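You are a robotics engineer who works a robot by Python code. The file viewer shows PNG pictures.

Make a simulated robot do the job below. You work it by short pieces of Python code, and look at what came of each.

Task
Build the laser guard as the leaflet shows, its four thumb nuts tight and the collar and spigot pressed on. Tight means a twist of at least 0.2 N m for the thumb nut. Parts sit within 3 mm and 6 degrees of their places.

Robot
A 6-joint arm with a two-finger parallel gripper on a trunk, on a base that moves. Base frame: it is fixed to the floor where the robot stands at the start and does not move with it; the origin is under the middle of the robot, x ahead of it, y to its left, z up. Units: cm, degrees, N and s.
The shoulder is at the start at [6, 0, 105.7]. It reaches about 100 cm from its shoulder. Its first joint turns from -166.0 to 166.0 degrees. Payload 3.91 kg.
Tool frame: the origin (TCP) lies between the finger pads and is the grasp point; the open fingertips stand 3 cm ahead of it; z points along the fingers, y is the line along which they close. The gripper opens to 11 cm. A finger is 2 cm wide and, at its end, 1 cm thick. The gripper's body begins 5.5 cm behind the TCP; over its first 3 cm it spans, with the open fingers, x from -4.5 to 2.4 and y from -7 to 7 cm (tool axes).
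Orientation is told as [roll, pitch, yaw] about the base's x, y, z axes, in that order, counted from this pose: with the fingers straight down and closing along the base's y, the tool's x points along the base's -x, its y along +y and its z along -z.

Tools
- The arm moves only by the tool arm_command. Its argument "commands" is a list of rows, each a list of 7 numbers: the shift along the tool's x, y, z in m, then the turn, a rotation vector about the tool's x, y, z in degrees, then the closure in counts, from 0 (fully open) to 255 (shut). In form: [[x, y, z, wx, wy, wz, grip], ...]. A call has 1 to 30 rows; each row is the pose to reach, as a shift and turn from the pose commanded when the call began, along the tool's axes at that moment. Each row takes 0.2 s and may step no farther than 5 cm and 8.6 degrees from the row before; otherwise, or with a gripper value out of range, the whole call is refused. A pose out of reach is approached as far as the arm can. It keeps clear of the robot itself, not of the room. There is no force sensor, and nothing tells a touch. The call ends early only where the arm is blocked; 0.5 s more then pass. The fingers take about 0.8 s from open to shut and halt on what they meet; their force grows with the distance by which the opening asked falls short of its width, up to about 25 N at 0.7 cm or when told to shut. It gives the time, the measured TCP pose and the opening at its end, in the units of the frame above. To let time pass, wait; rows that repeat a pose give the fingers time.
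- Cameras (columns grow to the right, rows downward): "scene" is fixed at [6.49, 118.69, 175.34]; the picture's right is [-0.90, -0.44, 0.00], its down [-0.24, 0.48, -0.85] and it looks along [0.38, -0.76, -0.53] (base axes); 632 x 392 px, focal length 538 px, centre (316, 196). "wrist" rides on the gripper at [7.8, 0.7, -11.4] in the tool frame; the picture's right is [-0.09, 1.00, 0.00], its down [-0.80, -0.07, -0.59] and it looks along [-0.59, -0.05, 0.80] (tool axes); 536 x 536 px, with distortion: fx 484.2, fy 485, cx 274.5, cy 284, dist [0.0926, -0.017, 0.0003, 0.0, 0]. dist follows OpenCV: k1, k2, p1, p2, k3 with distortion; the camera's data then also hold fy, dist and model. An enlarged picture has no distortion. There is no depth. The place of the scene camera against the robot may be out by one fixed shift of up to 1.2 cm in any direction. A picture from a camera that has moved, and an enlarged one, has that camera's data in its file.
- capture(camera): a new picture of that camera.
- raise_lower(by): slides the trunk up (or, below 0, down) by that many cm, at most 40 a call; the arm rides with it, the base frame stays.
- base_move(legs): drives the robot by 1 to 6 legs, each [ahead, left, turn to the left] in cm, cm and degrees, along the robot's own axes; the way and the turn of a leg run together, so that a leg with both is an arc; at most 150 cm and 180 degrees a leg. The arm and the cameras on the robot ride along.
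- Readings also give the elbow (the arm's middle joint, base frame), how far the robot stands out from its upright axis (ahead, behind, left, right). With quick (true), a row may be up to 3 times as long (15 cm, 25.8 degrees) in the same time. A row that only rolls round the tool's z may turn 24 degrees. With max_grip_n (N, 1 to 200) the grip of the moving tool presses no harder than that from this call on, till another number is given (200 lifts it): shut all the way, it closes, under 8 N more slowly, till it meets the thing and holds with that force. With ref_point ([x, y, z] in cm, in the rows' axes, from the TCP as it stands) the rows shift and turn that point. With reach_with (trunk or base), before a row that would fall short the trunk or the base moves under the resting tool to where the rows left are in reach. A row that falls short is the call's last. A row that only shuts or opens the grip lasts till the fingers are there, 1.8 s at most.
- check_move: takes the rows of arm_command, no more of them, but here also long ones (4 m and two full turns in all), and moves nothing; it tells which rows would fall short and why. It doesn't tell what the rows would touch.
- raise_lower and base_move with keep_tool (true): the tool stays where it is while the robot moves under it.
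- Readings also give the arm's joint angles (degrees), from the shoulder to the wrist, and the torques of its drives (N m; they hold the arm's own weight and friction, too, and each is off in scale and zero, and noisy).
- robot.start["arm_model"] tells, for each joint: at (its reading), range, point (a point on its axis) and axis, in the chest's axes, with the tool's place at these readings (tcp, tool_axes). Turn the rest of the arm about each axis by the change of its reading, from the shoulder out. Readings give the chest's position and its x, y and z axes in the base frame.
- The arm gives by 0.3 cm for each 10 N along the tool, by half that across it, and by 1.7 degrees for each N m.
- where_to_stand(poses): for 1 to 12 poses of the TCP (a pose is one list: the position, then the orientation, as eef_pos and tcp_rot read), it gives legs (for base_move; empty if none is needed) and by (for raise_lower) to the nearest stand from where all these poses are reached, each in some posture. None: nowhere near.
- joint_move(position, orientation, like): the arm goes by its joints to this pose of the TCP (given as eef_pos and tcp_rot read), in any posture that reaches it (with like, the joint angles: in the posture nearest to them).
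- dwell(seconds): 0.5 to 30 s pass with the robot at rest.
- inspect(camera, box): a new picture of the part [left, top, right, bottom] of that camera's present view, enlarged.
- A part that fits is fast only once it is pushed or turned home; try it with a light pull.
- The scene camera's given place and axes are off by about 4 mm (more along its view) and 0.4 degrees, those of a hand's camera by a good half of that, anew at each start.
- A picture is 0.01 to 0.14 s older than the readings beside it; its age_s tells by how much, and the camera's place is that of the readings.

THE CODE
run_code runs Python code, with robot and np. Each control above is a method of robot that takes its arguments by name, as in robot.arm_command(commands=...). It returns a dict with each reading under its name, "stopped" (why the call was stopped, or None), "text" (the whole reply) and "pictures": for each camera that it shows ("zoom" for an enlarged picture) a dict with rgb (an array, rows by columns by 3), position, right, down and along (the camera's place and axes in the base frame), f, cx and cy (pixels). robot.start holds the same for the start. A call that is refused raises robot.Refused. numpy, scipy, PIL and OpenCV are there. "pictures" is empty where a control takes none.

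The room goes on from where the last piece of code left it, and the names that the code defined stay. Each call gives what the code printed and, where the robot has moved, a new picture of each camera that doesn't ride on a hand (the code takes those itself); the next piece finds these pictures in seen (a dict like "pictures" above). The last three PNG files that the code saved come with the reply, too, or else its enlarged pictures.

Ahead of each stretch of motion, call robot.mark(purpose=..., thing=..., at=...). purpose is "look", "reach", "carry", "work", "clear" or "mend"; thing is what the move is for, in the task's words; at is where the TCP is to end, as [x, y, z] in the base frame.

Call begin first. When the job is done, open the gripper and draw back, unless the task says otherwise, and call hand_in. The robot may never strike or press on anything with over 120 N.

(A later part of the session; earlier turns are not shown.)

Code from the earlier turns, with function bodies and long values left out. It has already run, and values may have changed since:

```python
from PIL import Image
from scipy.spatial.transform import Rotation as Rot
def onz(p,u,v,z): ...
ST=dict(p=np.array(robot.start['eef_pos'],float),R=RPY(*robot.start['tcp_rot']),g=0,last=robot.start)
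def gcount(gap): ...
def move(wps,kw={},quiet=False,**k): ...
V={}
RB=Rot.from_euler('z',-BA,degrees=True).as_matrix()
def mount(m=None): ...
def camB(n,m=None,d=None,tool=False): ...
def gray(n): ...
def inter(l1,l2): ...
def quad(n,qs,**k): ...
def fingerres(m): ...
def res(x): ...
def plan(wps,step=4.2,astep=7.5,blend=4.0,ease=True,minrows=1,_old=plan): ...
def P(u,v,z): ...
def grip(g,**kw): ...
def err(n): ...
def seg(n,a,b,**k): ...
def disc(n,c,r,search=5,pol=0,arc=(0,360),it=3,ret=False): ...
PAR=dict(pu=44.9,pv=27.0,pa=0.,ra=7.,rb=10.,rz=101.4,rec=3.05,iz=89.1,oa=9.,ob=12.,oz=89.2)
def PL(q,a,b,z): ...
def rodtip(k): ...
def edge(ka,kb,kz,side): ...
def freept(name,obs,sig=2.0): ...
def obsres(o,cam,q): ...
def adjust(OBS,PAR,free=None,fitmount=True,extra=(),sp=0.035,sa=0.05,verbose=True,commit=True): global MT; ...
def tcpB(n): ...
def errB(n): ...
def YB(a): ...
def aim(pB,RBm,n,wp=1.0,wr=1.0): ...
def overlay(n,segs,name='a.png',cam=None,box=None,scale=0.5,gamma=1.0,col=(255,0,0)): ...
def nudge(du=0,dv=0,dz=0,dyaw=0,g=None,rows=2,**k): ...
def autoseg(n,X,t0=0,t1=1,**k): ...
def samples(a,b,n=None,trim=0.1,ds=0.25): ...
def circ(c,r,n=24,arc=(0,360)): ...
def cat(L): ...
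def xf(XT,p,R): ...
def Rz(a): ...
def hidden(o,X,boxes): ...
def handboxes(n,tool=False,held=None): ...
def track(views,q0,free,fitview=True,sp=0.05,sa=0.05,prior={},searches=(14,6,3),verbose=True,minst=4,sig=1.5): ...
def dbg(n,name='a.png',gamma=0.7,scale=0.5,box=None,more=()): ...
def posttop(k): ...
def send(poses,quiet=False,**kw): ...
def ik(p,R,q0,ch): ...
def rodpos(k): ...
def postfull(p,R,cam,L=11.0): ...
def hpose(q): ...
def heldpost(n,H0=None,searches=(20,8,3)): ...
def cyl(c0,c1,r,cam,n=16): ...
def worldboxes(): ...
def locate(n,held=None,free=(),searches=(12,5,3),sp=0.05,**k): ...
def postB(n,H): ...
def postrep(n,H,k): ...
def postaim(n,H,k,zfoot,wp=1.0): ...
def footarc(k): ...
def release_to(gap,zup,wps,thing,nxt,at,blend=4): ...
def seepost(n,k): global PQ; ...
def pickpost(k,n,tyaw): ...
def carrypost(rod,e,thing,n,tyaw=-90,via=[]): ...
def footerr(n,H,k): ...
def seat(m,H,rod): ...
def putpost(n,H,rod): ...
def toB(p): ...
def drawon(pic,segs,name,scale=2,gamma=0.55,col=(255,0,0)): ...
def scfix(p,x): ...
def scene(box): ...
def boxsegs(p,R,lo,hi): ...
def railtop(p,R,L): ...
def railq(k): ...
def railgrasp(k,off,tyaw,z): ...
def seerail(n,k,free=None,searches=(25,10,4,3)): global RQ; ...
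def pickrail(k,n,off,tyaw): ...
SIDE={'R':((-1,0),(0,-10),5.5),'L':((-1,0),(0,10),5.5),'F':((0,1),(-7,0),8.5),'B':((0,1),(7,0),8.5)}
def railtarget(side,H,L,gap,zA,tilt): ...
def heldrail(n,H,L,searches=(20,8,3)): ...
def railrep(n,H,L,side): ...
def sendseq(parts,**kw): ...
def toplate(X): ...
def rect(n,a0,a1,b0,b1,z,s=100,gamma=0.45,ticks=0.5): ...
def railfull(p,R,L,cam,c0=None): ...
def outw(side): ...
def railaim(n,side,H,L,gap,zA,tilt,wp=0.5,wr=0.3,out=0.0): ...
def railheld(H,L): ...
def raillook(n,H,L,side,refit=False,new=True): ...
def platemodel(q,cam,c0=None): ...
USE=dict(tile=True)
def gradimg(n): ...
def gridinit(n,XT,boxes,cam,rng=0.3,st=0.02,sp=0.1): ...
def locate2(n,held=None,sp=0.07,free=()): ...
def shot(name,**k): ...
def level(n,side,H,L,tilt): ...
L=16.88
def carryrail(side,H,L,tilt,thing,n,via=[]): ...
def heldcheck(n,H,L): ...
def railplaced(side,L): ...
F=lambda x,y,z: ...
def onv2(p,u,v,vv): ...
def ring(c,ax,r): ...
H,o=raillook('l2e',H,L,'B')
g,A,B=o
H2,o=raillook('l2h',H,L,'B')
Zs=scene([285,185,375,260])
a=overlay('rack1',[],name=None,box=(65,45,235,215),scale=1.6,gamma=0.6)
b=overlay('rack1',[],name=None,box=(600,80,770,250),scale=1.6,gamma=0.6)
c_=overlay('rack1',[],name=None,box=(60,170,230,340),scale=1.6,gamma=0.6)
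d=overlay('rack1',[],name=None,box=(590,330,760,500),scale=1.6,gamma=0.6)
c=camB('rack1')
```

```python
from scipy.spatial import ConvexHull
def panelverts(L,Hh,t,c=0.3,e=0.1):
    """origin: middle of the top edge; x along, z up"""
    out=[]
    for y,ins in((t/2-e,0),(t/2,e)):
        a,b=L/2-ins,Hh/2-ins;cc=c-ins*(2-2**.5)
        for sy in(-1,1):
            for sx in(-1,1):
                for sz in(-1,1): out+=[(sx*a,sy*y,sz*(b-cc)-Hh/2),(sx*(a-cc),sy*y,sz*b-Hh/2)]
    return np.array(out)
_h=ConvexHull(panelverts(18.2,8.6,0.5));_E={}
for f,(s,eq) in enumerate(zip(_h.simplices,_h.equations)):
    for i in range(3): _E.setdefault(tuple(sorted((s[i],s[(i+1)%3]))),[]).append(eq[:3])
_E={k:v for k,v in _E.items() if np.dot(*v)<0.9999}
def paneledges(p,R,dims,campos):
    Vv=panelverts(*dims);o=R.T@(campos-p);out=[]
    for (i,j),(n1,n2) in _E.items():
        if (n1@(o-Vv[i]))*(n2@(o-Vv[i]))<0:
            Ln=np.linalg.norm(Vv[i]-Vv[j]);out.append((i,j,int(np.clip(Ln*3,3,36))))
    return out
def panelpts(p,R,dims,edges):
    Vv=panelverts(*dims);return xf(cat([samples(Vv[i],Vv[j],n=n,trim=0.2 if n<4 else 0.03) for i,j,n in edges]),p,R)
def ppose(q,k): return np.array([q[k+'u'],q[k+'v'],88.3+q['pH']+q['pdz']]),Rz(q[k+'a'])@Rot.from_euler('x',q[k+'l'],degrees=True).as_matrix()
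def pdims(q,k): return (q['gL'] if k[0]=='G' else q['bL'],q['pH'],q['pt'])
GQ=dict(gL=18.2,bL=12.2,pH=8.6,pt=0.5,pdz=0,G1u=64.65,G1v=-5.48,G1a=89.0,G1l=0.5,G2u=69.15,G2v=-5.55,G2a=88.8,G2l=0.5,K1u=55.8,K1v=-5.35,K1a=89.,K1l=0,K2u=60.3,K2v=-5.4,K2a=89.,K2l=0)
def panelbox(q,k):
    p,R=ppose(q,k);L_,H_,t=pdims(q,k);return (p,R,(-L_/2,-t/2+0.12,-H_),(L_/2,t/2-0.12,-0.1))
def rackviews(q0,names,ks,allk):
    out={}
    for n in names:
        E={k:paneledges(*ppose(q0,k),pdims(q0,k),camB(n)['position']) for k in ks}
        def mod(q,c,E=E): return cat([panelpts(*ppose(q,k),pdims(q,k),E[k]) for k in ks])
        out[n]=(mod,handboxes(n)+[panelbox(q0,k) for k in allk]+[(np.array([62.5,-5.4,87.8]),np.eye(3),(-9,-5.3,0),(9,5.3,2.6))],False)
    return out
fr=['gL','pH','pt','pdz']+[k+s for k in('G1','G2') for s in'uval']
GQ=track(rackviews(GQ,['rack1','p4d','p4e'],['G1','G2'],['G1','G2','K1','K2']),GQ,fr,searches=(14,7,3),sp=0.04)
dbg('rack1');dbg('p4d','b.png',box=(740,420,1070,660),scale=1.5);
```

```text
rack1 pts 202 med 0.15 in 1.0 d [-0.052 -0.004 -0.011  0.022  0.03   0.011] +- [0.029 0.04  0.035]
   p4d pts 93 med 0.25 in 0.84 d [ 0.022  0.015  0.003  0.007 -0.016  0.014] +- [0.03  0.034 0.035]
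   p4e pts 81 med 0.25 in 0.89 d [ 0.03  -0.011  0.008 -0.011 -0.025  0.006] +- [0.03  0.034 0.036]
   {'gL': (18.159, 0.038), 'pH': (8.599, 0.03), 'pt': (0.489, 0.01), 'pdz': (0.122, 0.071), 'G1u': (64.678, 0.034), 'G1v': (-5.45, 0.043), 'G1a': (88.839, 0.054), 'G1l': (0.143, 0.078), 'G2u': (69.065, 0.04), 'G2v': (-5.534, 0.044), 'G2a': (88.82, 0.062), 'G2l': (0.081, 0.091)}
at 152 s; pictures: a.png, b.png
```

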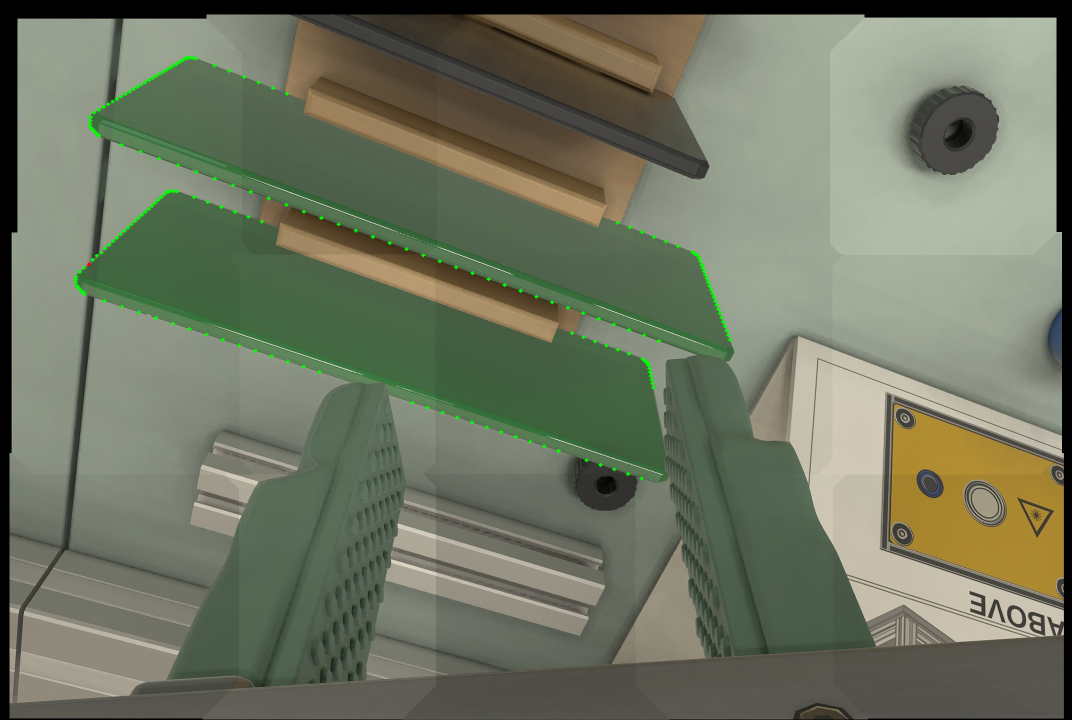

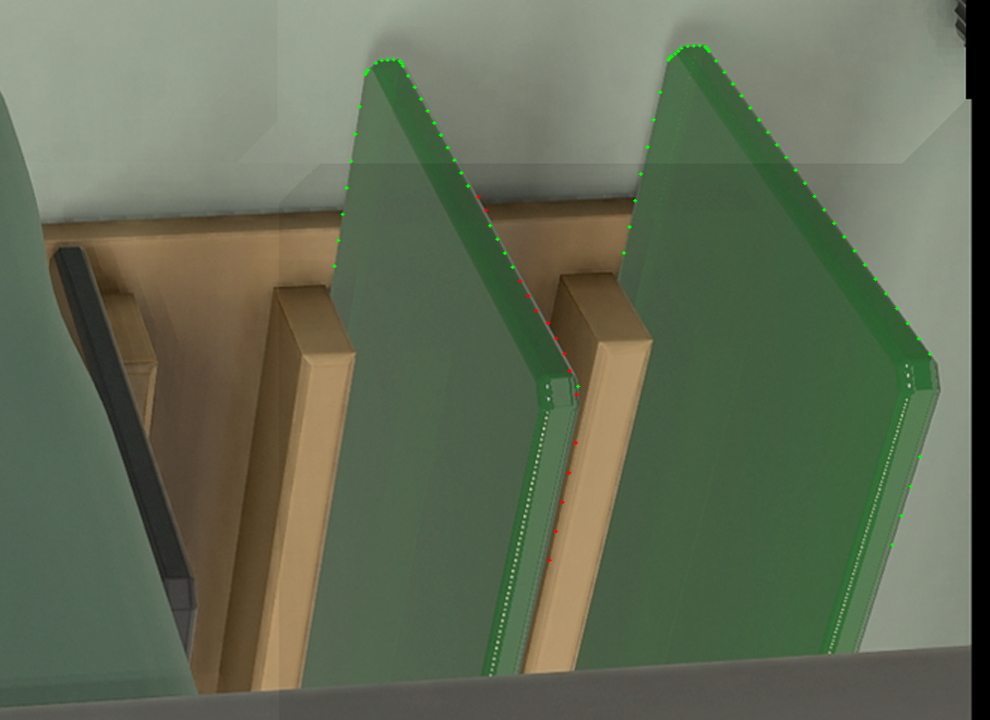

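```python
GQ.update(pt=0.5,pH=8.6,gL=18.17)
def panelgrasp(k):
    p,R=ppose(GQ,k);Rt=YB(GQ[k+'a']);off=pdims(GQ,k)[0]/2-4.4;return p+Rt[:,0]*off+[0,0,-0.3],Rt,off
pg,Rg,off=panelgrasp('G2');print(pg)
release_to(4.4,107,[(P(pg[0]-1,pg[1]+4,106.5),RB.T@Rg,gcount(2.2)),(P(pg[0],pg[1],102.5),None,None)],'second long rail','first green panel',RB.T@pg,blend=3)
def seepanel(n,k,allk,searches=(20,8,3)):
    global GQ
    GQ=track(rackviews(GQ,[n],[k],allk),GQ,[k+s for s in'uval']+['pdz'],fitview=False,searches=searches,prior={'pdz':(0.12,0.06),k+'l':(0,0.5)});dbg(n)
shot('g2a');seepanel('g2a','G2',['G1','G2','K1','K2']);print(tcpB('g2a')[0],err('g2a'))
```

```text
[ 68.9689677  -10.21761478  96.7216372 ]
t 156.5 B [ 68.61 -10.24 102.72] rpy [-0.2, 0.0, 67.4] gap 2.22 | meas-cmd [-0.36 -0.03  0.22] [-0.   -0.2  -0.02] stopped None
   q [27.1, 50.5, 0.0, 53.5, 0.0, 75.8, -94.7] tq [-1.51, -16.92, 0.67, -7.09, -0.77, 0.19, 0.07]
   g2a pts 46 med 0.08 in 1.0
   {'G2u': (69.123, 0.007), 'G2v': (-5.416, 0.018), 'G2a': (88.736, 0.034), 'G2l': (-0.003, 0.051), 'pdz': (0.121, 0.06)}
[ 68.58443036 -10.32277674 102.6952341 ] (array([-0.38, -0.11,  0.2 ]), array([ 0.06, -0.01, -0.05]))
at 156 s; pictures: scene, a.png
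```

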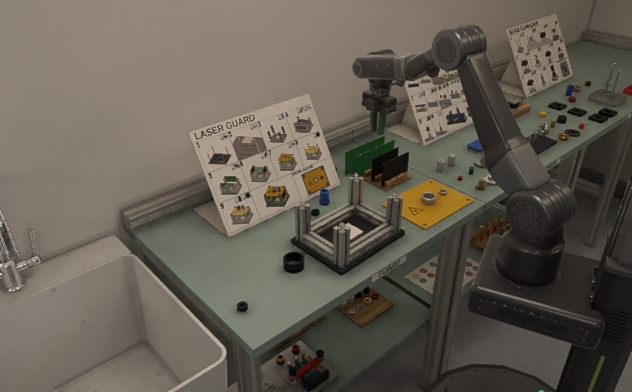

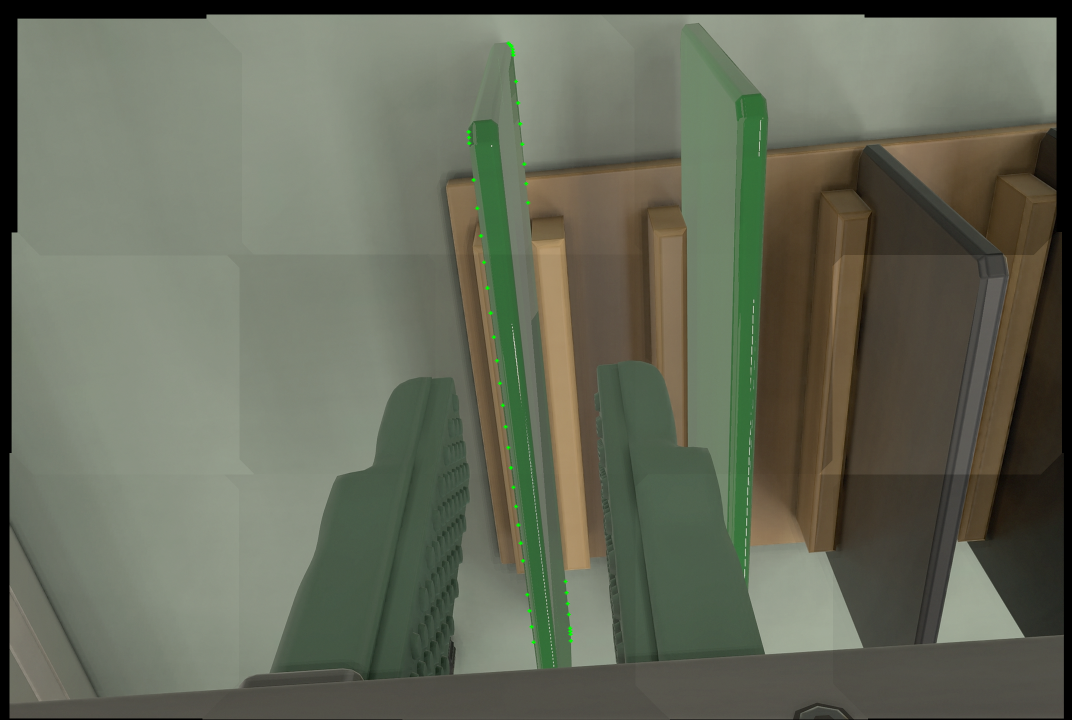

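```python
def pickpanel(k,n,allk):
    pg,Rg,off=panelgrasp(k);p,R=aim(pg,Rg,n,wp=0.3,wr=0)
    move([(p+[0,0,3],R,None),(p,R,None)],step=3,quiet=True)
    m=n[:-1]+'b';shot(m);vw=rackviews(GQ,[m],[k],allk)
    V[m]['d']=np.r_[gridinit(m,vw[m][0](GQ,None),vw[m][1],camB(m)),0,0,0];track(vw,GQ,[],sp=0.07,searches=(6,3))
    pp,RR=tcpB(m);e=RR.T@(ppose(GQ,k)[0]-pp);print('panel in tool',np.round(e,2))
    if abs(e[1])>0.13:
        d=RR@[0,e[1],0];nudge(d[0],d[1],0,quiet=True)
    r=grip(255);assert 0.2<r['finger_gap']<0.65
    return dict(x=e[0],y=0,z=e[2],rx=0,ry=0,rz=0)
SIDE['F']=((0,-1),(-7,0),8.5)
def paneltarget(side,H,dims,along,zA,tilt,lat=0,yaw=0):
    """near bottom corner (virtual) shifted by 'along' outward from its final place, at height zA"""
    d,c,h=SIDE[side];L_,H_,t=dims;R0_=Rz(PAR['pa']+np.degrees(np.arctan2(d[1],d[0])));A=PL(PAR,*c,zA)+R0_@[L_/2+along,lat,0]
    Rr=R0_@Rz(yaw)@Rot.from_euler('y',tilt,degrees=True).as_matrix();top=A-Rr@[L_/2,0,-H_];hp,hR=hpose(H);Rt=Rr@hR.T;return top-Rt@hp,Rt
def heldpanel(n,H,dims,free=None):
    hb=handboxes(n,tool=True);c0=camB(n,tool=True);best=None
    for dx,rz in((0,0),(0.1,0.3),(-0.1,-0.3),(0.1,-0.3),(-0.1,0.3)):
        H0=dict(H);H0['x']+=dx;H0['rz']+=rz;E=paneledges(*hpose(H0),dims,c0['position'])
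        Hh=track({n:(lambda q,c:panelpts(*hpose(q),dims,E),hb,True)},H0,free or list(H),fitview=False,searches=(14,6,3),minst=3,prior={'ry':(H['ry'],0.4),'z':(H['z'],0.1),'y':(-0.005,0.02)},verbose=False)
        e=V[n]['dbg'][1];sc=(abs(e)<1).sum()
        if best is None or sc>best[0]: best=(sc,Hh,V[n]['dbg'],len(e))
    V[n]['dbg']=best[2];print('   held',best[0],'of',best[3],{k:round(float(x),3) for k,x in best[1].items()});return best[1]
def panelrep(n,H,dims,side):
    p,R=postB(n,H);d,c,h=SIDE[side];L_,H_,t=dims;Rs=Rz(PAR['pa']+np.degrees(np.arctan2(d[1],d[0])));o=PL(PAR,*c,0)
    A=Rs.T@(p+R@[L_/2,0,-H_]-o);B=Rs.T@(p+R@[-L_/2,0,-H_]-o);e=Rot.from_matrix(Rs.T@R).as_rotvec(degrees=True)
    print(f'   along {A[0]-L_/2:.3f} | near side {A[1]:.3f} z {A[2]:.2f} | far side {B[1]:.3f} z {B[2]:.2f} | roll,tilt,yaw',np.round(e,2));A[0]-=L_/2;return A,B
def panelheld(H,dims): return ((H['x']-dims[0]/2,-0.3,H['z']-0.05),(H['x']+dims[0]/2+0.05,0.3,H['z']+dims[1]+0.05))
def panellook(n,H,dims,side,refit=False,new=True):
    if new: shot(n)
    more=[]
    if refit: H=heldpanel(n,H,dims);more=[V[n]['dbg']]
    locate2(n,panelheld(H,dims));o=panelrep(n,H,dims,side);dbg(n,more=more);return H,o
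def carrypanel(side,H,dims,tilt,thing,n,via=[]):
    pt,Rt=paneltarget(side,H,dims,-0.1,101.3,tilt);pf,_=paneltarget(side,H,dims,0,91.6,0)
    robot.mark(purpose='carry',thing=thing,at=(RB.T@pf).tolist())
    move([(ST['p']*[1,1,0]+[0,0,112],None,None)]+via+[(RB.T@(pt+[0,0,2.8]),RB.T@Rt,None),(RB.T@pt,None,None)],blend=2.5,quiet=True)
    return panellook(n,H,dims,side,refit=True)
H=pickpanel('G2','g2a',['G1','G2','K1','K2']);D=pdims(GQ,'G2')
H,o=carrypanel('B',H,D,2,'first green panel','g2d')
```

```text
g2b pts 24 med 0.44 in 0.54 d [-0.14   0.032 -0.055  0.001 -0.04   0.01 ] +- [0.009 0.017 0.066]
panel in tool [-4.82 -0.18 -0.28]
t 159.2 B [ 69.04 -10.39  96.85] rpy [0.2, -0.1, 67.5] gap 0.46 | meas-cmd [-0.28 -0.31  0.19] [0.1  0.2  0.16] stopped None
   q [27.1, 54.7, 0.0, 55.4, 0.0, 69.8, -94.8] tq [-1.14, -17.01, 0.41, -7.0, -0.79, -0.05, 0.07]
   held 38 of 38 {'x': -4.844, 'y': -0.005, 'z': -0.272, 'rx': 0.104, 'ry': 0.036, 'rz': 0.193}
   g2d pts 70 med 0.43 in 0.94 d [-0.001  0.043 -0.113 -0.083 -0.033  0.03 ] +- [0.009 0.007 0.03 ]
   along 0.075 | near side -0.275 z 101.04 | far side -0.157 z 101.55 | roll,tilt,yaw [-0.05  1.6  -0.37]
at 163 s; pictures: scene, a.png
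```

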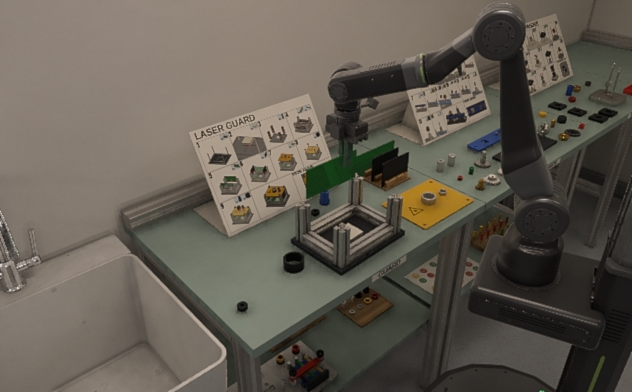

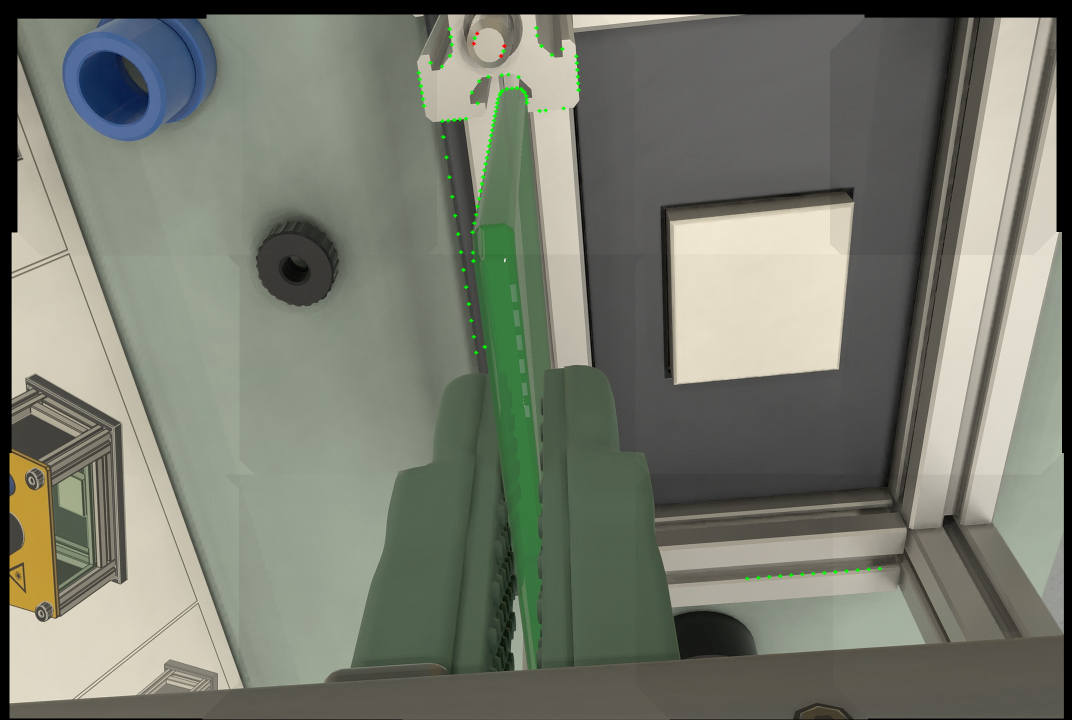

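```python
RAILS={'F':16.88,'B':16.88,'L':10.88,'R':10.88}
def sidepose(side,z): 
    d,c,h=SIDE[side];return PL(PAR,*c,z),Rz(PAR['pa']+np.degrees(np.arctan2(d[1],d[0])))
XB=[(*sidepose(s,92.3),(-L_/2,-1.5,-3),(L_/2,1.5,-0.15)) for s,L_ in RAILS.items()]
c0=camB('g2d',tool=True);E=paneledges(*hpose(H),D,c0['position']);Vv=panelverts(*D);p_,R_=hpose(H)
overlay('g2d',[Vv[[i,j]]@R_.T+p_ for i,j,n in E],'a.png',cam=c0,box=(400,15,620,400),scale=1.3);
```

```text
at 163 s; pictures: a.png
```

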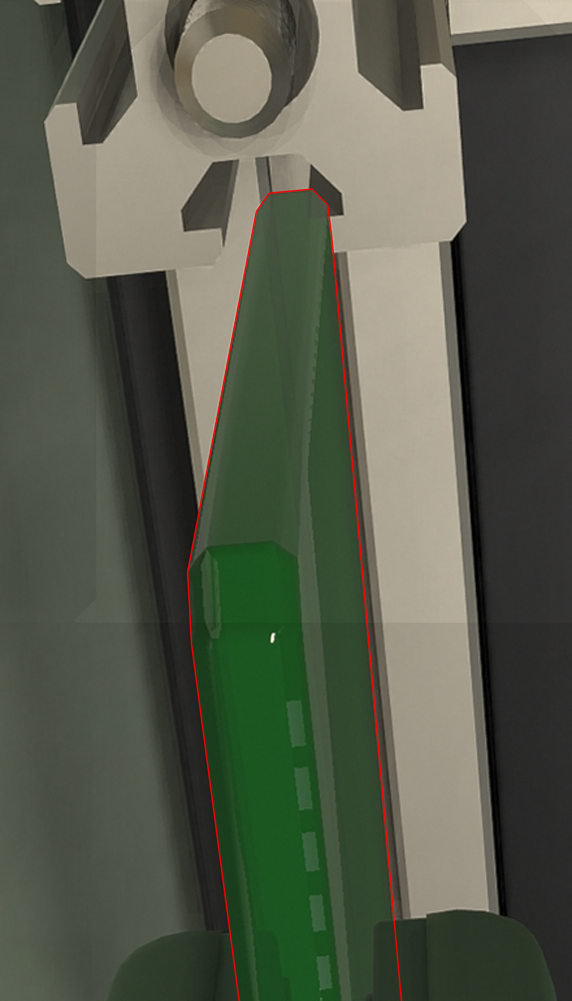

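```python
_pm=platemodel
def platemodel(q,cam,c0=None):
    parts=[_pm(q,cam,c0)]
    if USE.get('rails'):
        for s,L_ in RAILS.items():
            p,R=sidepose(s,q.get('rtz',92.3));p=p+R[:,1]*q.get('ry'+s,0)
            parts.append(xf(cat([samples([-L_/2,y,0],[L_/2,y,0],n=int(L_*1.5),trim=0.03) for y in(-1.38,1.38,-0.42,0.42)]),p,R))
    return cat(parts)
def heldpanel(n,H,dims,free=None):
    hb=handboxes(n,tool=True);hb=[hb[0]]+[(p,R,(lo[0],lo[1]+(0.14 if lo[1]>0 else 0),lo[2]),(hi[0],hi[1]-(0.14 if hi[1]<0 else 0),hi[2])) for p,R,lo,hi in hb[1:]];c0=camB(n,tool=True);best=None
    for dx,rz in((0,0),(0.1,0.3),(-0.1,-0.3),(0.1,-0.3),(-0.1,0.3)):
        H0=dict(H);H0['x']+=dx;H0['rz']+=rz;E=[(i,j,k if k<36 or abs(panelverts(*dims)[i,2]-panelverts(*dims)[j,2])>1 else int(dims[0]*5)) for i,j,k in paneledges(*hpose(H0),dims,c0['position'])]
        Hh=track({n:(lambda q,c:panelpts(*hpose(q),dims,E),hb,True)},H0,free or list(H),fitview=False,searches=(10,4,2.5),minst=1.2,prior={'ry':(H['ry'],0.3),'z':(H['z'],0.1),'y':(-0.005,0.015),'rz':(0.08,0.3)},verbose=False)
        e=V[n]['dbg'][1];sc=(abs(e)<0.7).sum()
        if best is None or sc>best[0]: best=(sc,Hh,V[n]['dbg'],len(e))
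    V[n]['dbg']=best[2];print('   held',best[0],'of',best[3],{k:round(float(x),3) for k,x in best[1].items()});return best[1]
USE['rails']=False
H,o=panellook('g2d',H,D,'B',refit=True,new=False)
USE['rails']=True
q=locate('g2d',panelheld(H,D),free=['ryB','ryF','ryL','ryR'] if PAR.update(ryB=0,ryF=0,ryL=0,ryR=0) is None else [],searches=(5,3),prior={k:(0,0.05) for k in('ryB','ryF','ryL','ryR')},sp=0.07);panelrep('g2d',H,D,'B');dbg('g2d','b.png');
```

```text
held 37 of 78 {'x': -4.786, 'y': -0.001, 'z': -0.305, 'rx': -0.189, 'ry': 0.345, 'rz': 0.204}
   g2d pts 58 med 0.16 in 0.93 d [ 0.002  0.016 -0.03   0.004  0.    -0.003] +- [0.009 0.011 0.039]
   along 0.195 | near side -0.329 z 101.20 | far side -0.197 z 101.63 | roll,tilt,yaw [-0.38  1.37 -0.41]
   g2d pts 189 med 0.11 in 0.98 d [ 0.001  0.017 -0.032 -0.     0.004  0.017] +- [0.008 0.009 0.031]
   {'ryB': (0.051, 0.008), 'ryF': (0.024, 0.018), 'ryL': (-0.032, 0.026), 'ryR': (0.0, 0.05)}
   along 0.195 | near side -0.329 z 101.19 | far side -0.204 z 101.63 | roll,tilt,yaw [-0.38  1.37 -0.39]
at 163 s; pictures: a.png, b.png
```

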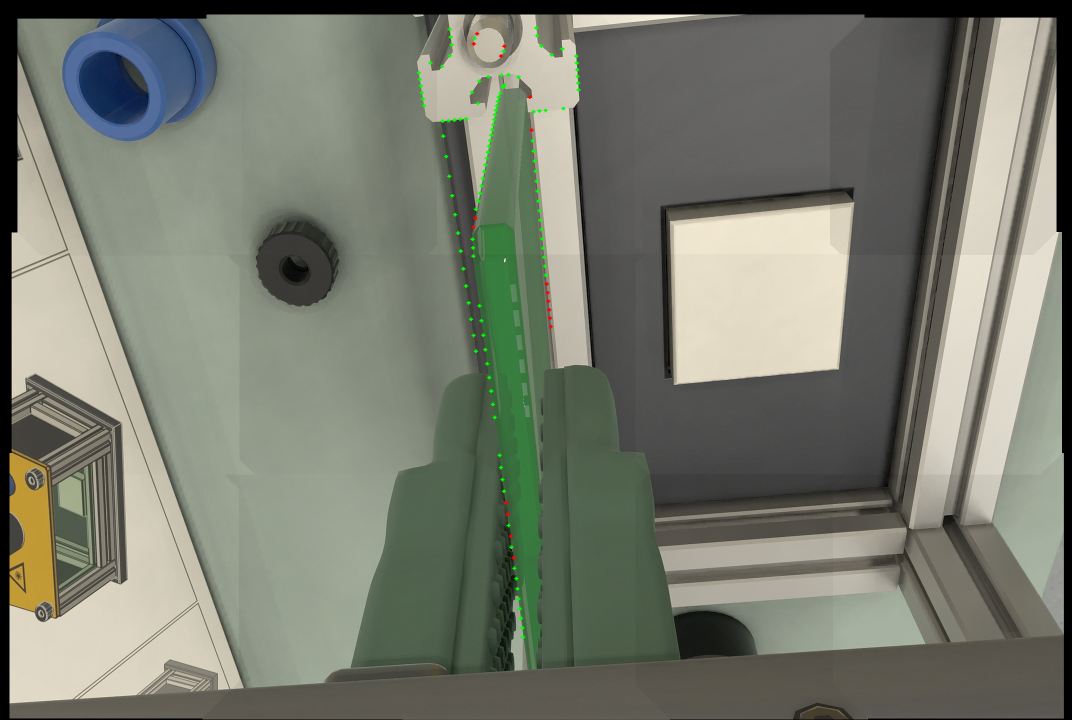

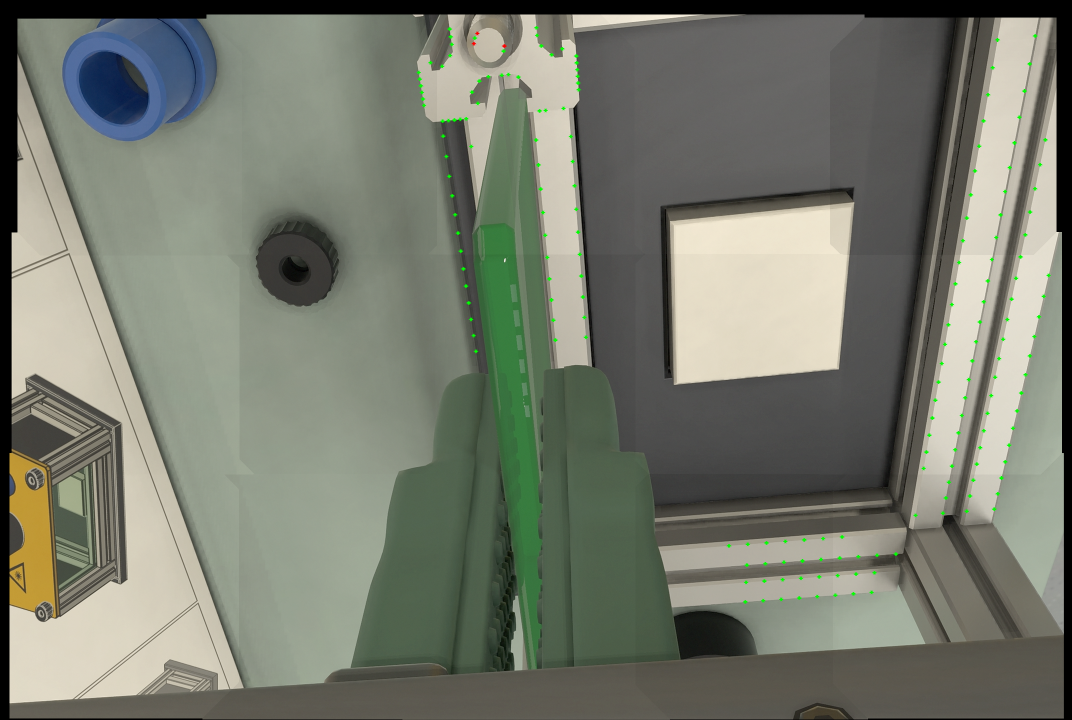

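```python
def heldpanel(n,H,dims,free=None,green=None):
    green=dims[0]>15 if green is None else green
    hb=handboxes(n,tool=True);hb=[hb[0]]+[(p,R,(lo[0],lo[1]+(0.1 if lo[1]>0 else 0),lo[2]),(hi[0],hi[1]-(0.1 if hi[1]<0 else 0),hi[2])) for p,R,lo,hi in hb[1:]];c0=camB(n,tool=True);best=None
    g0=gray(n)
    if green:
        ch=150*(g0[...,1]-(g0[...,0]+g0[...,2])/2)/(g0[...,1]+15);V[n]['gray']=np.repeat(ch[...,None],3,2)
    for dx,rz in((0,0),(0.1,0.2),(-0.1,-0.2),(0.1,-0.2),(-0.1,0.2)):
        H0=dict(H);H0['x']+=dx;H0['rz']+=rz;E=[(i,j,k if k<36 or abs(panelverts(*dims)[i,2]-panelverts(*dims)[j,2])>1 else int(dims[0]*5)) for i,j,k in paneledges(*hpose(H0),dims,c0['position'])]
        Hh=track({n:(lambda q,c:panelpts(*hpose(q),dims,E),hb,True)},H0,free or list(H),fitview=False,searches=(10,5,3),minst=3,prior={'ry':(H['ry'],0.3),'z':(H['z'],0.1),'y':(-0.005,0.015),'rz':(0.08,0.3)},verbose=False)
        e=V[n]['dbg'][1];sc=(abs(e)<0.8).sum()
        if best is None or sc>best[0]: best=(sc,Hh,V[n]['dbg'],len(e))
    V[n]['gray']=g0;V[n]['dbg']=best[2];print('   held',best[0],'of',best[3],{k:round(float(x),3) for k,x in best[1].items()});return best[1]
PAR.update(ryB=0.051,ryF=0.024,ryL=-0.03,ryR=0)
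H=dict(x=-4.844,y=-0.005,z=-0.272,rx=0.104,ry=0.036,rz=0.193)
H,o=panellook('g2d',H,D,'B',refit=True,new=False)
```

```text
held 56 of 75 {'x': -4.862, 'y': -0.004, 'z': -0.252, 'rx': 0.147, 'ry': 0.051, 'rz': 0.174}
   g2d pts 192 med 0.64 in 0.92 d [0. 0. 0. 0. 0. 0.] +- [0.009 0.01  0.016]
   along 0.089 | near side -0.274 z 101.13 | far side -0.152 z 101.66 | roll,tilt,yaw [-0.04  1.66 -0.38]
at 163 s; pictures: a.png
```

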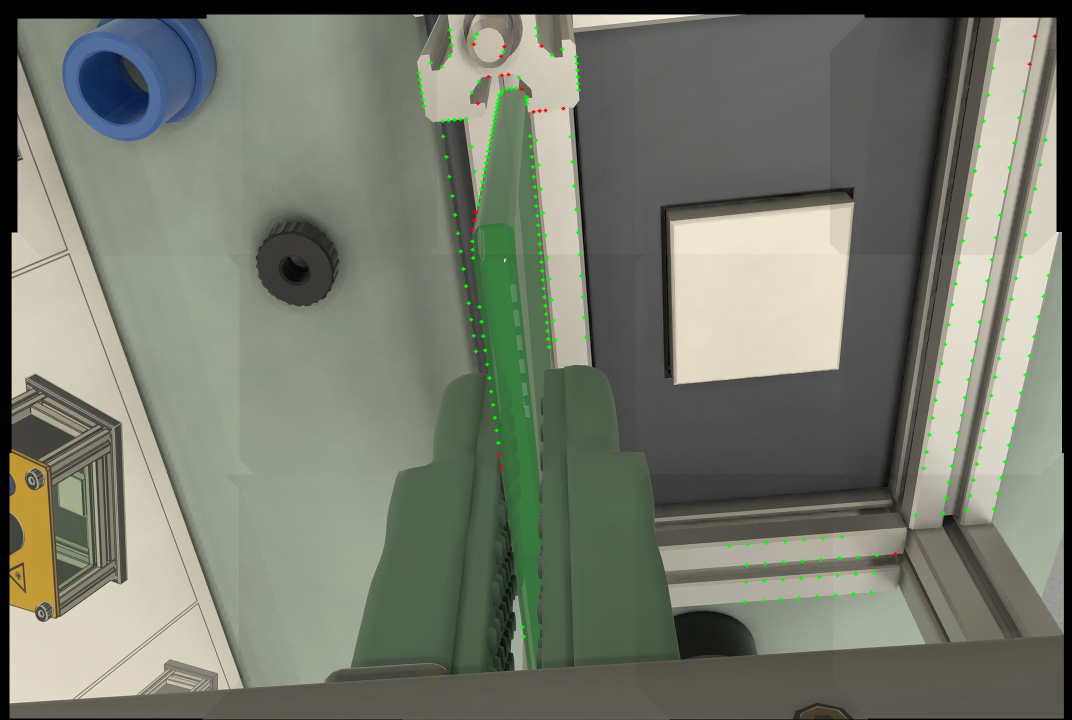

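```python
from scipy.optimize import least_squares as _ls
def least_squares(f,x0,**k):
    x0=np.array(x0,float);s=_ls(lambda d:f(x0+d),np.zeros(len(x0)),**k);s.x=x0+s.x;return s
H,o=panellook('g2d',H,D,'B',new=False)
def panelaim(n,side,H,dims,along,zA,tilt,wp=0.5,wr=0.3,lat=0,yaw=0):
    pt,Rt=paneltarget(side,H,dims,along,zA,tilt,lat,yaw);p,R=aim(pt,Rt,n,wp=wp,wr=wr);return p,R,None
move([panelaim('g2d','B',H,D,-0.1,100.55,2,wp=0.55,wr=0.3)],minrows=2)
H,o=panellook('g2e',H,D,'B');print(errB('g2e')[0])
```

```text
g2d pts 192 med 0.11 in 0.98 d [ 0.001  0.017 -0.032 -0.004  0.004  0.019] +- [0.008 0.006 0.014]
   along 0.073 | near side -0.271 z 101.10 | far side -0.155 z 101.63 | roll,tilt,yaw [-0.05  1.66 -0.37]
t 164.0 B [ 51.44  22.08 109.01] rpy [0.3, -2.4, 69.6] gap 0.46 | meas-cmd [-0.19 -0.34 -0.14] [ 0.26  0.22 -0.1 ] stopped None
   q [-8.4, 28.9, 0.0, 79.1, 2.3, 71.1, -62.2] tq [-1.42, -11.51, 0.54, -6.83, -0.85, -0.01, 0.07]
   g2e pts 191 med 0.17 in 0.97 d [ 0.051 -0.029  0.093 -0.022  0.028  0.116] +- [0.007 0.006 0.015]
   along 0.027 | near side -0.016 z 100.61 | far side -0.046 z 101.33 | roll,tilt,yaw [-0.22  2.26  0.1 ]
[-0.11286361 -0.25819561 -0.03370094]
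at 164 s; pictures: scene, a.png
```

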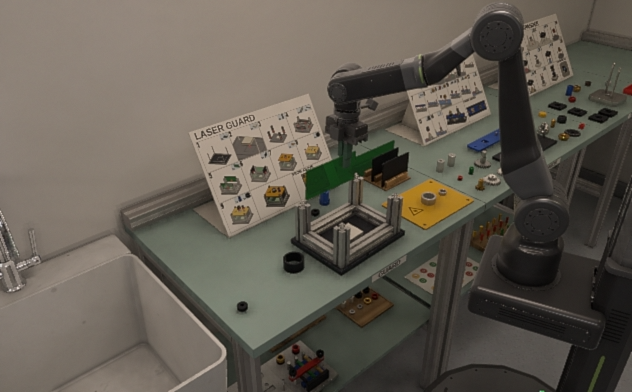

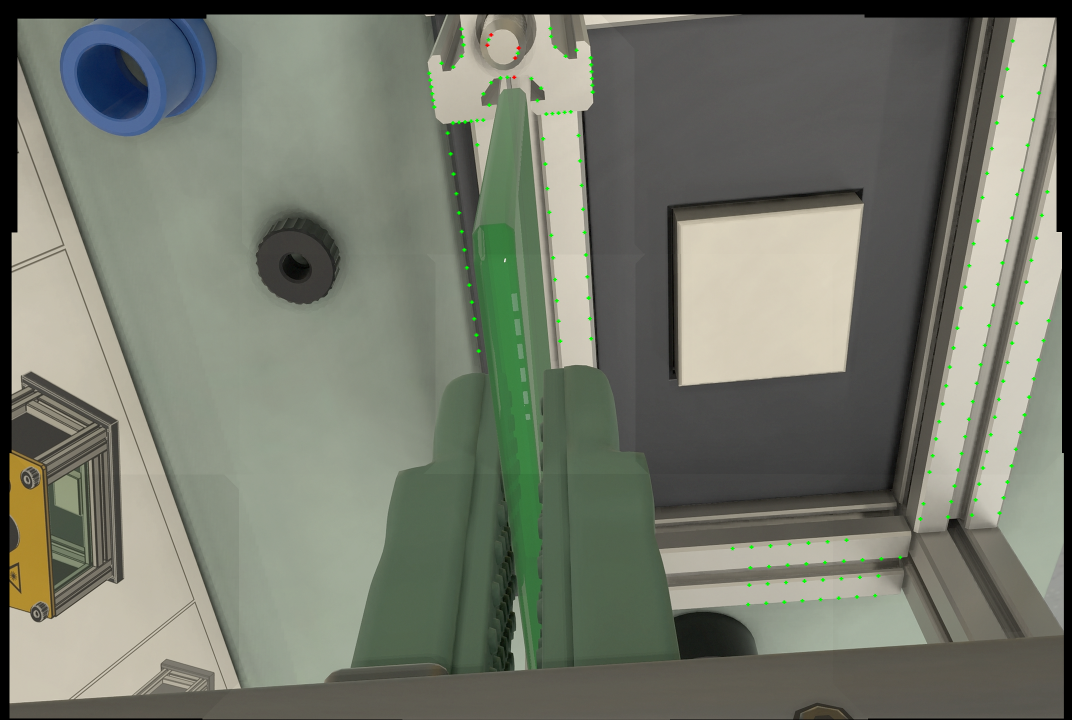

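```python
nudge(0,0.06,-0.8,rows=2)
H,o=panellook('g2f',H,D,'B');print(errB('g2f')[0])
```

```text
t 164.9 B [ 51.54  22.34 108.25] rpy [0.1, -2.3, 69.6] gap 0.46 | meas-cmd [-0.08 -0.15 -0.1 ] [ 0.16  0.02 -0.1 ] stopped None
   q [-8.5, 29.5, 0.0, 79.6, 2.3, 70.0, -62.2] tq [-1.16, -11.14, 0.68, -6.94, -0.86, -0.04, 0.09]
   g2f pts 172 med 0.26 in 0.93 d [-0.06  -0.008  0.075  0.055 -0.053  0.013] +- [0.007 0.006 0.018]
   along -0.035 | near side 0.074 z 99.81 | far side 0.059 z 100.54 | roll,tilt,yaw [-0.07  2.3   0.05]
[-0.04065759 -0.26067951 -0.03237697]
at 165 s; pictures: scene, a.png
```

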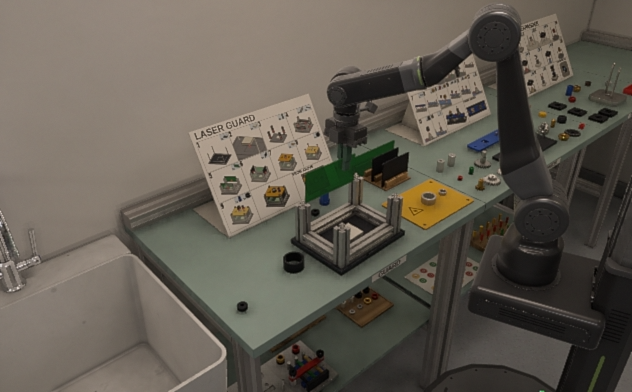

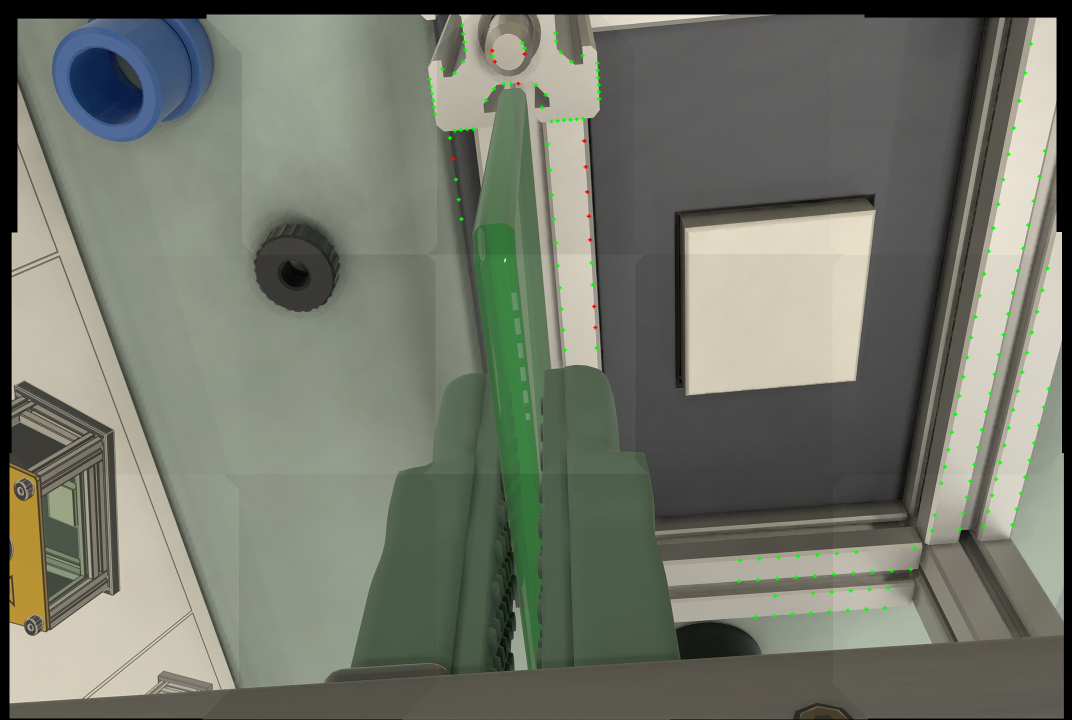

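```python
def plevel(n,side,H,D,tilt,wp=0.6):
    k=3;sendseq([([panelaim(n,side,H,D,0.0,99.8-0.08*i,tilt*(k-1-i)/k,wp=wp,wr=0.2)],dict(minrows=1)) for i in range(k)]+[([panelaim(n,side,H,D,0.0,99.1,0,wp=wp*0.7,wr=0)],dict(minrows=1))])
plevel('g2f','B',H,D,2)
H2,o=panellook('g2g',H,D,'B',refit=True);print(errB('g2g')[0])
Zs=scene([285,155,375,230]);drawon(Zs,[],'b.png',gamma=0.7,scale=1.5)
```

```text
t 166.1 B [ 51.48  22.48 107.39] rpy [0.5, 0.1, 69.6] gap 0.46 | meas-cmd [-0.04 -0.15 -0.07] [-0.16  0.35 -0.05] stopped None
   q [-9.6, 30.4, 0.0, 80.1, 0.1, 69.8, -60.2] tq [-0.97, -11.45, 0.47, -7.11, -0.79, 0.09, 0.04]
   held 59 of 73 {'x': -4.877, 'y': -0.008, 'z': -0.245, 'rx': 0.146, 'ry': -0.156, 'rz': 0.16}
   g2g pts 159 med 0.14 in 0.98 d [ 0.051  0.113 -0.004  0.006  0.033  0.066] +- [0.006 0.005 0.014]
   along -0.049 | near side -0.063 z 99.08 | far side -0.075 z 99.10 | roll,tilt,yaw [-0.29  0.06  0.04]
[-0.04686353 -0.08560996 -0.00652179]
at 166 s; pictures: scene, a.png, b.png
```

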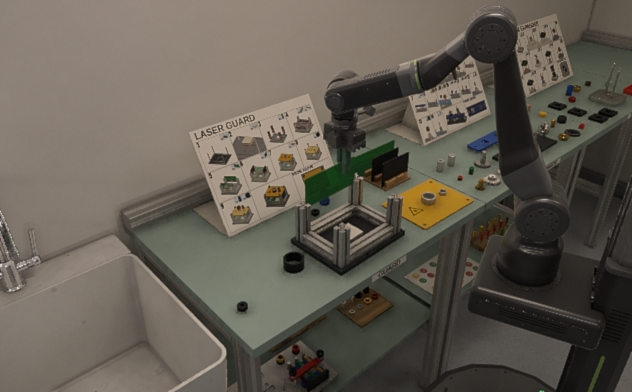

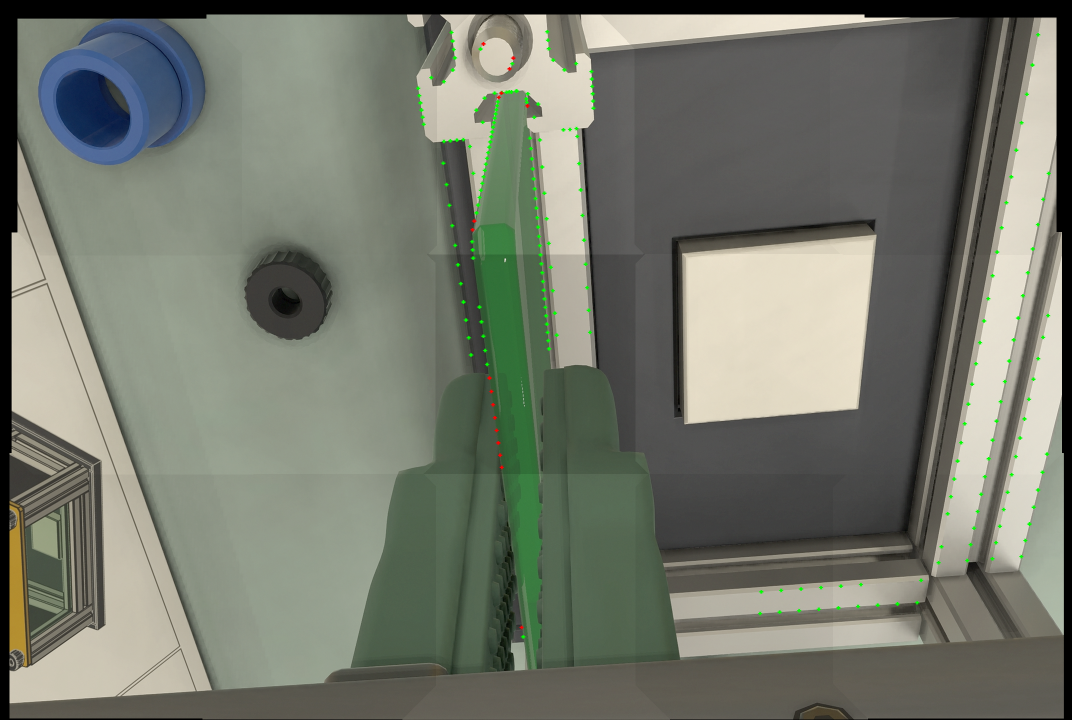

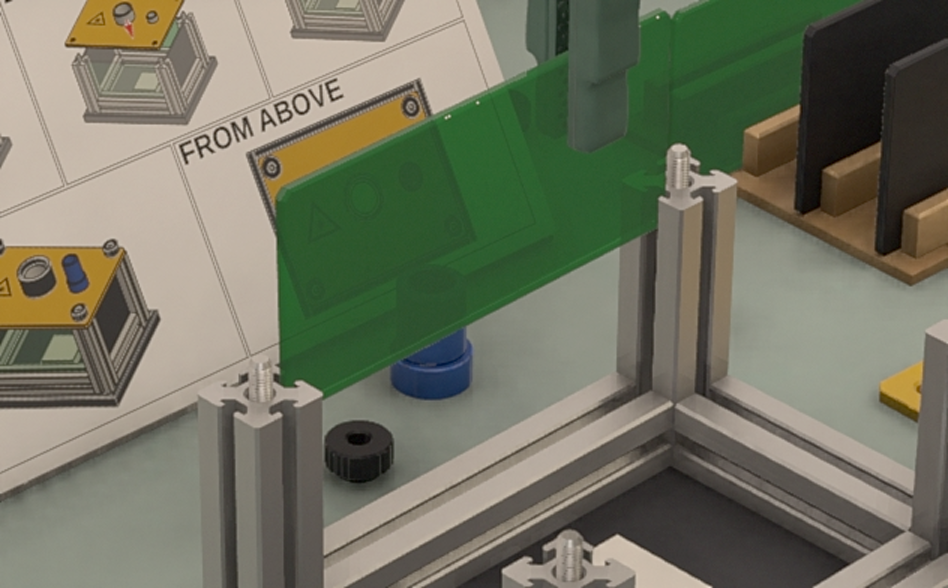

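```python
def pdown(n,side,H,D,lat=0):
    sendseq([([panelaim(n,side,H,D,0,92.7,0,wp=0.2,wr=0,lat=lat)],dict(step=2.0)),([panelaim(n,side,H,D,0,91.5,0,wp=0.2,wr=0,lat=lat)],dict(minrows=3))])
H=H2;pdown('g2g','B',H,D,lat=0.02)
H2,o=panellook('g2h',H,D,'B',refit=True);print(errB('g2h')[0])
Zs=scene([285,165,375,240]);drawon(Zs,[],'b.png',gamma=0.7,scale=1.5)
```

```text
t 168.0 B [51.37 22.42 99.97] rpy [0.3, -0.1, 69.5] gap 0.46 | meas-cmd [-0.15 -0.11  0.1 ] [ 0.25  0.16 -0.13] stopped None
   q [-9.5, 35.8, 0.0, 85.3, 0.1, 59.1, -60.3] tq [-0.83, -11.53, 0.49, -5.34, -0.47, -0.02, 0.01]
   held 25 of 28 {'x': -4.854, 'y': -0.004, 'z': -0.243, 'rx': 0.335, 'ry': -0.17, 'rz': 0.22}
   g2h pts 78 med 0.14 in 0.96 d [-0.012  0.008  0.111 -0.002 -0.    -0.02 ] +- [0.004 0.003 0.01 ]
   along 0.080 | near side -0.051 z 91.72 | far side -0.009 z 91.77 | roll,tilt,yaw [ 0.05  0.14 -0.13]
[-0.06898165 -0.09559323  0.23755825]
at 168 s; pictures: scene, a.png, b.png
```

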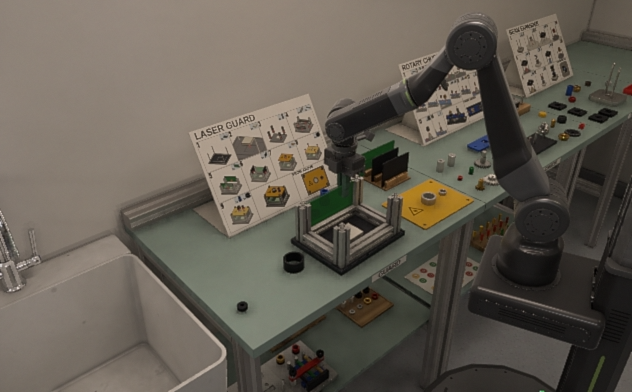

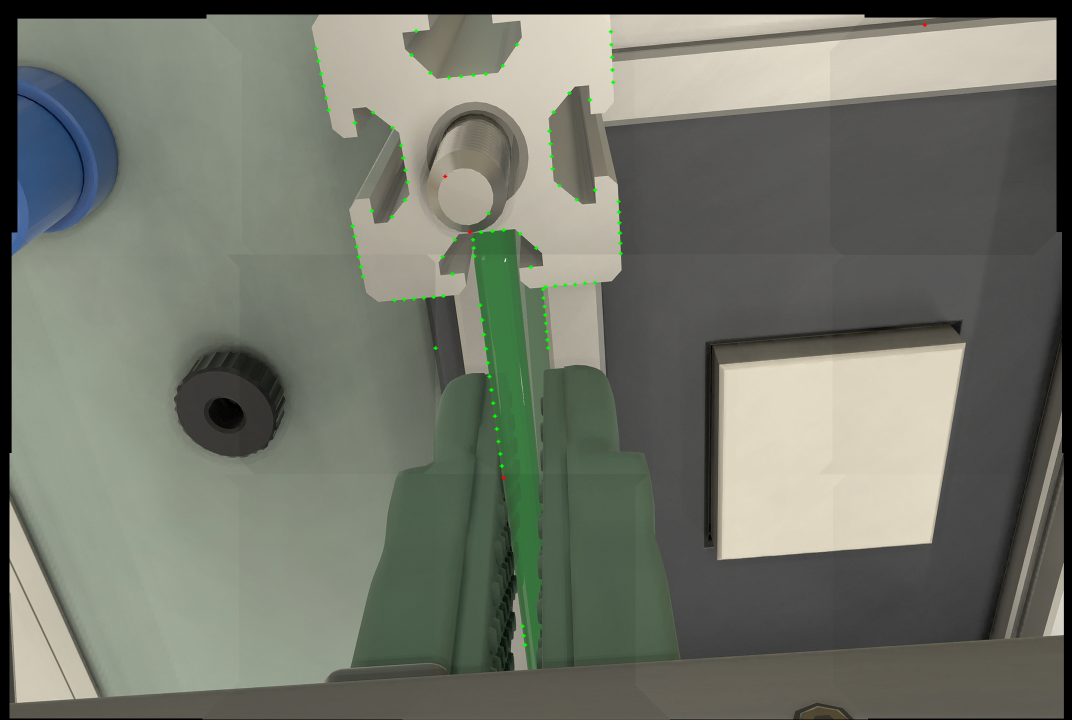

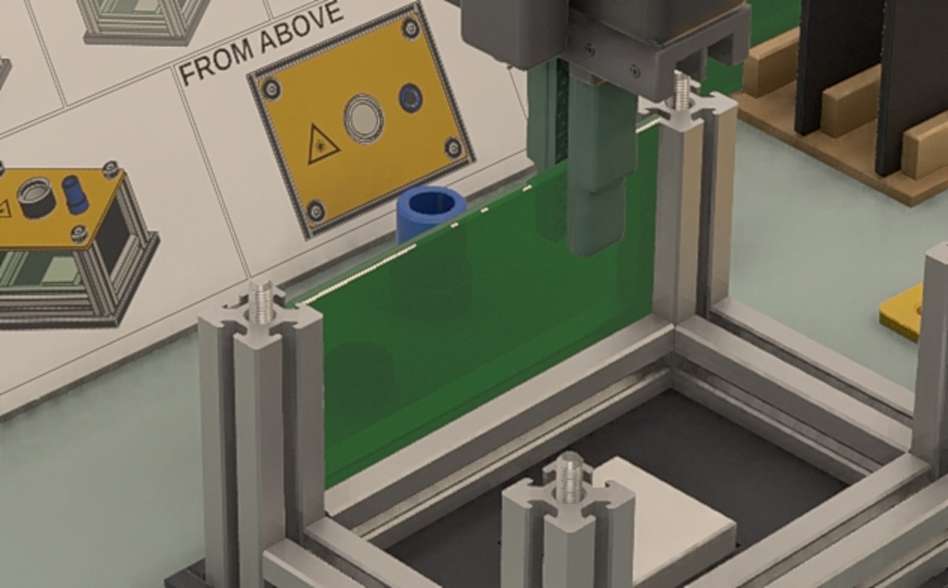

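```python
XB.append((*sidepose('B',100.2),(-9.1,-0.3,-8.6),(9.1,0.3,-0.05)))
GQ['G1u']+=0.05;GQ['G1v']+=0.1;GQ['G1l']=0;GQ['G1a']=88.76
pg,Rg,off=panelgrasp('G1')
release_to(2.2,107,[(P(pg[0]-0.5,pg[1]+4,106.5),RB.T@Rg,None),(P(pg[0],pg[1],102.5),None,None)],'first green panel','second green panel',RB.T@pg,blend=3)
shot('g1a');seepanel('g1a','G1',['G1','K1','K2']);print(tcpB('g1a')[0],err('g1a'))
```

```text
t 172.2 B [ 64.46 -10.21 102.53] rpy [0.1, 0.3, 67.2] gap 2.16 | meas-cmd [-0.17 -0.18  0.03] [-0.3   0.11 -0.16] stopped None
   q [27.3, 45.7, 0.0, 63.0, -0.3, 71.4, -94.7] tq [-1.45, -15.77, 0.75, -6.62, -0.8, 0.01, 0.07]
   g1a pts 48 med 0.06 in 1.0
   {'G1u': (64.701, 0.006), 'G1v': (-5.387, 0.012), 'G1a': (88.74, 0.035), 'G1l': (-0.006, 0.048), 'pdz': (0.12, 0.06)}
[ 64.51609013 -10.26288682 102.55078269] (array([-0.11, -0.23,  0.05]), array([-0.31,  0.19, -0.12]))
at 172 s; pictures: scene, a.png
```

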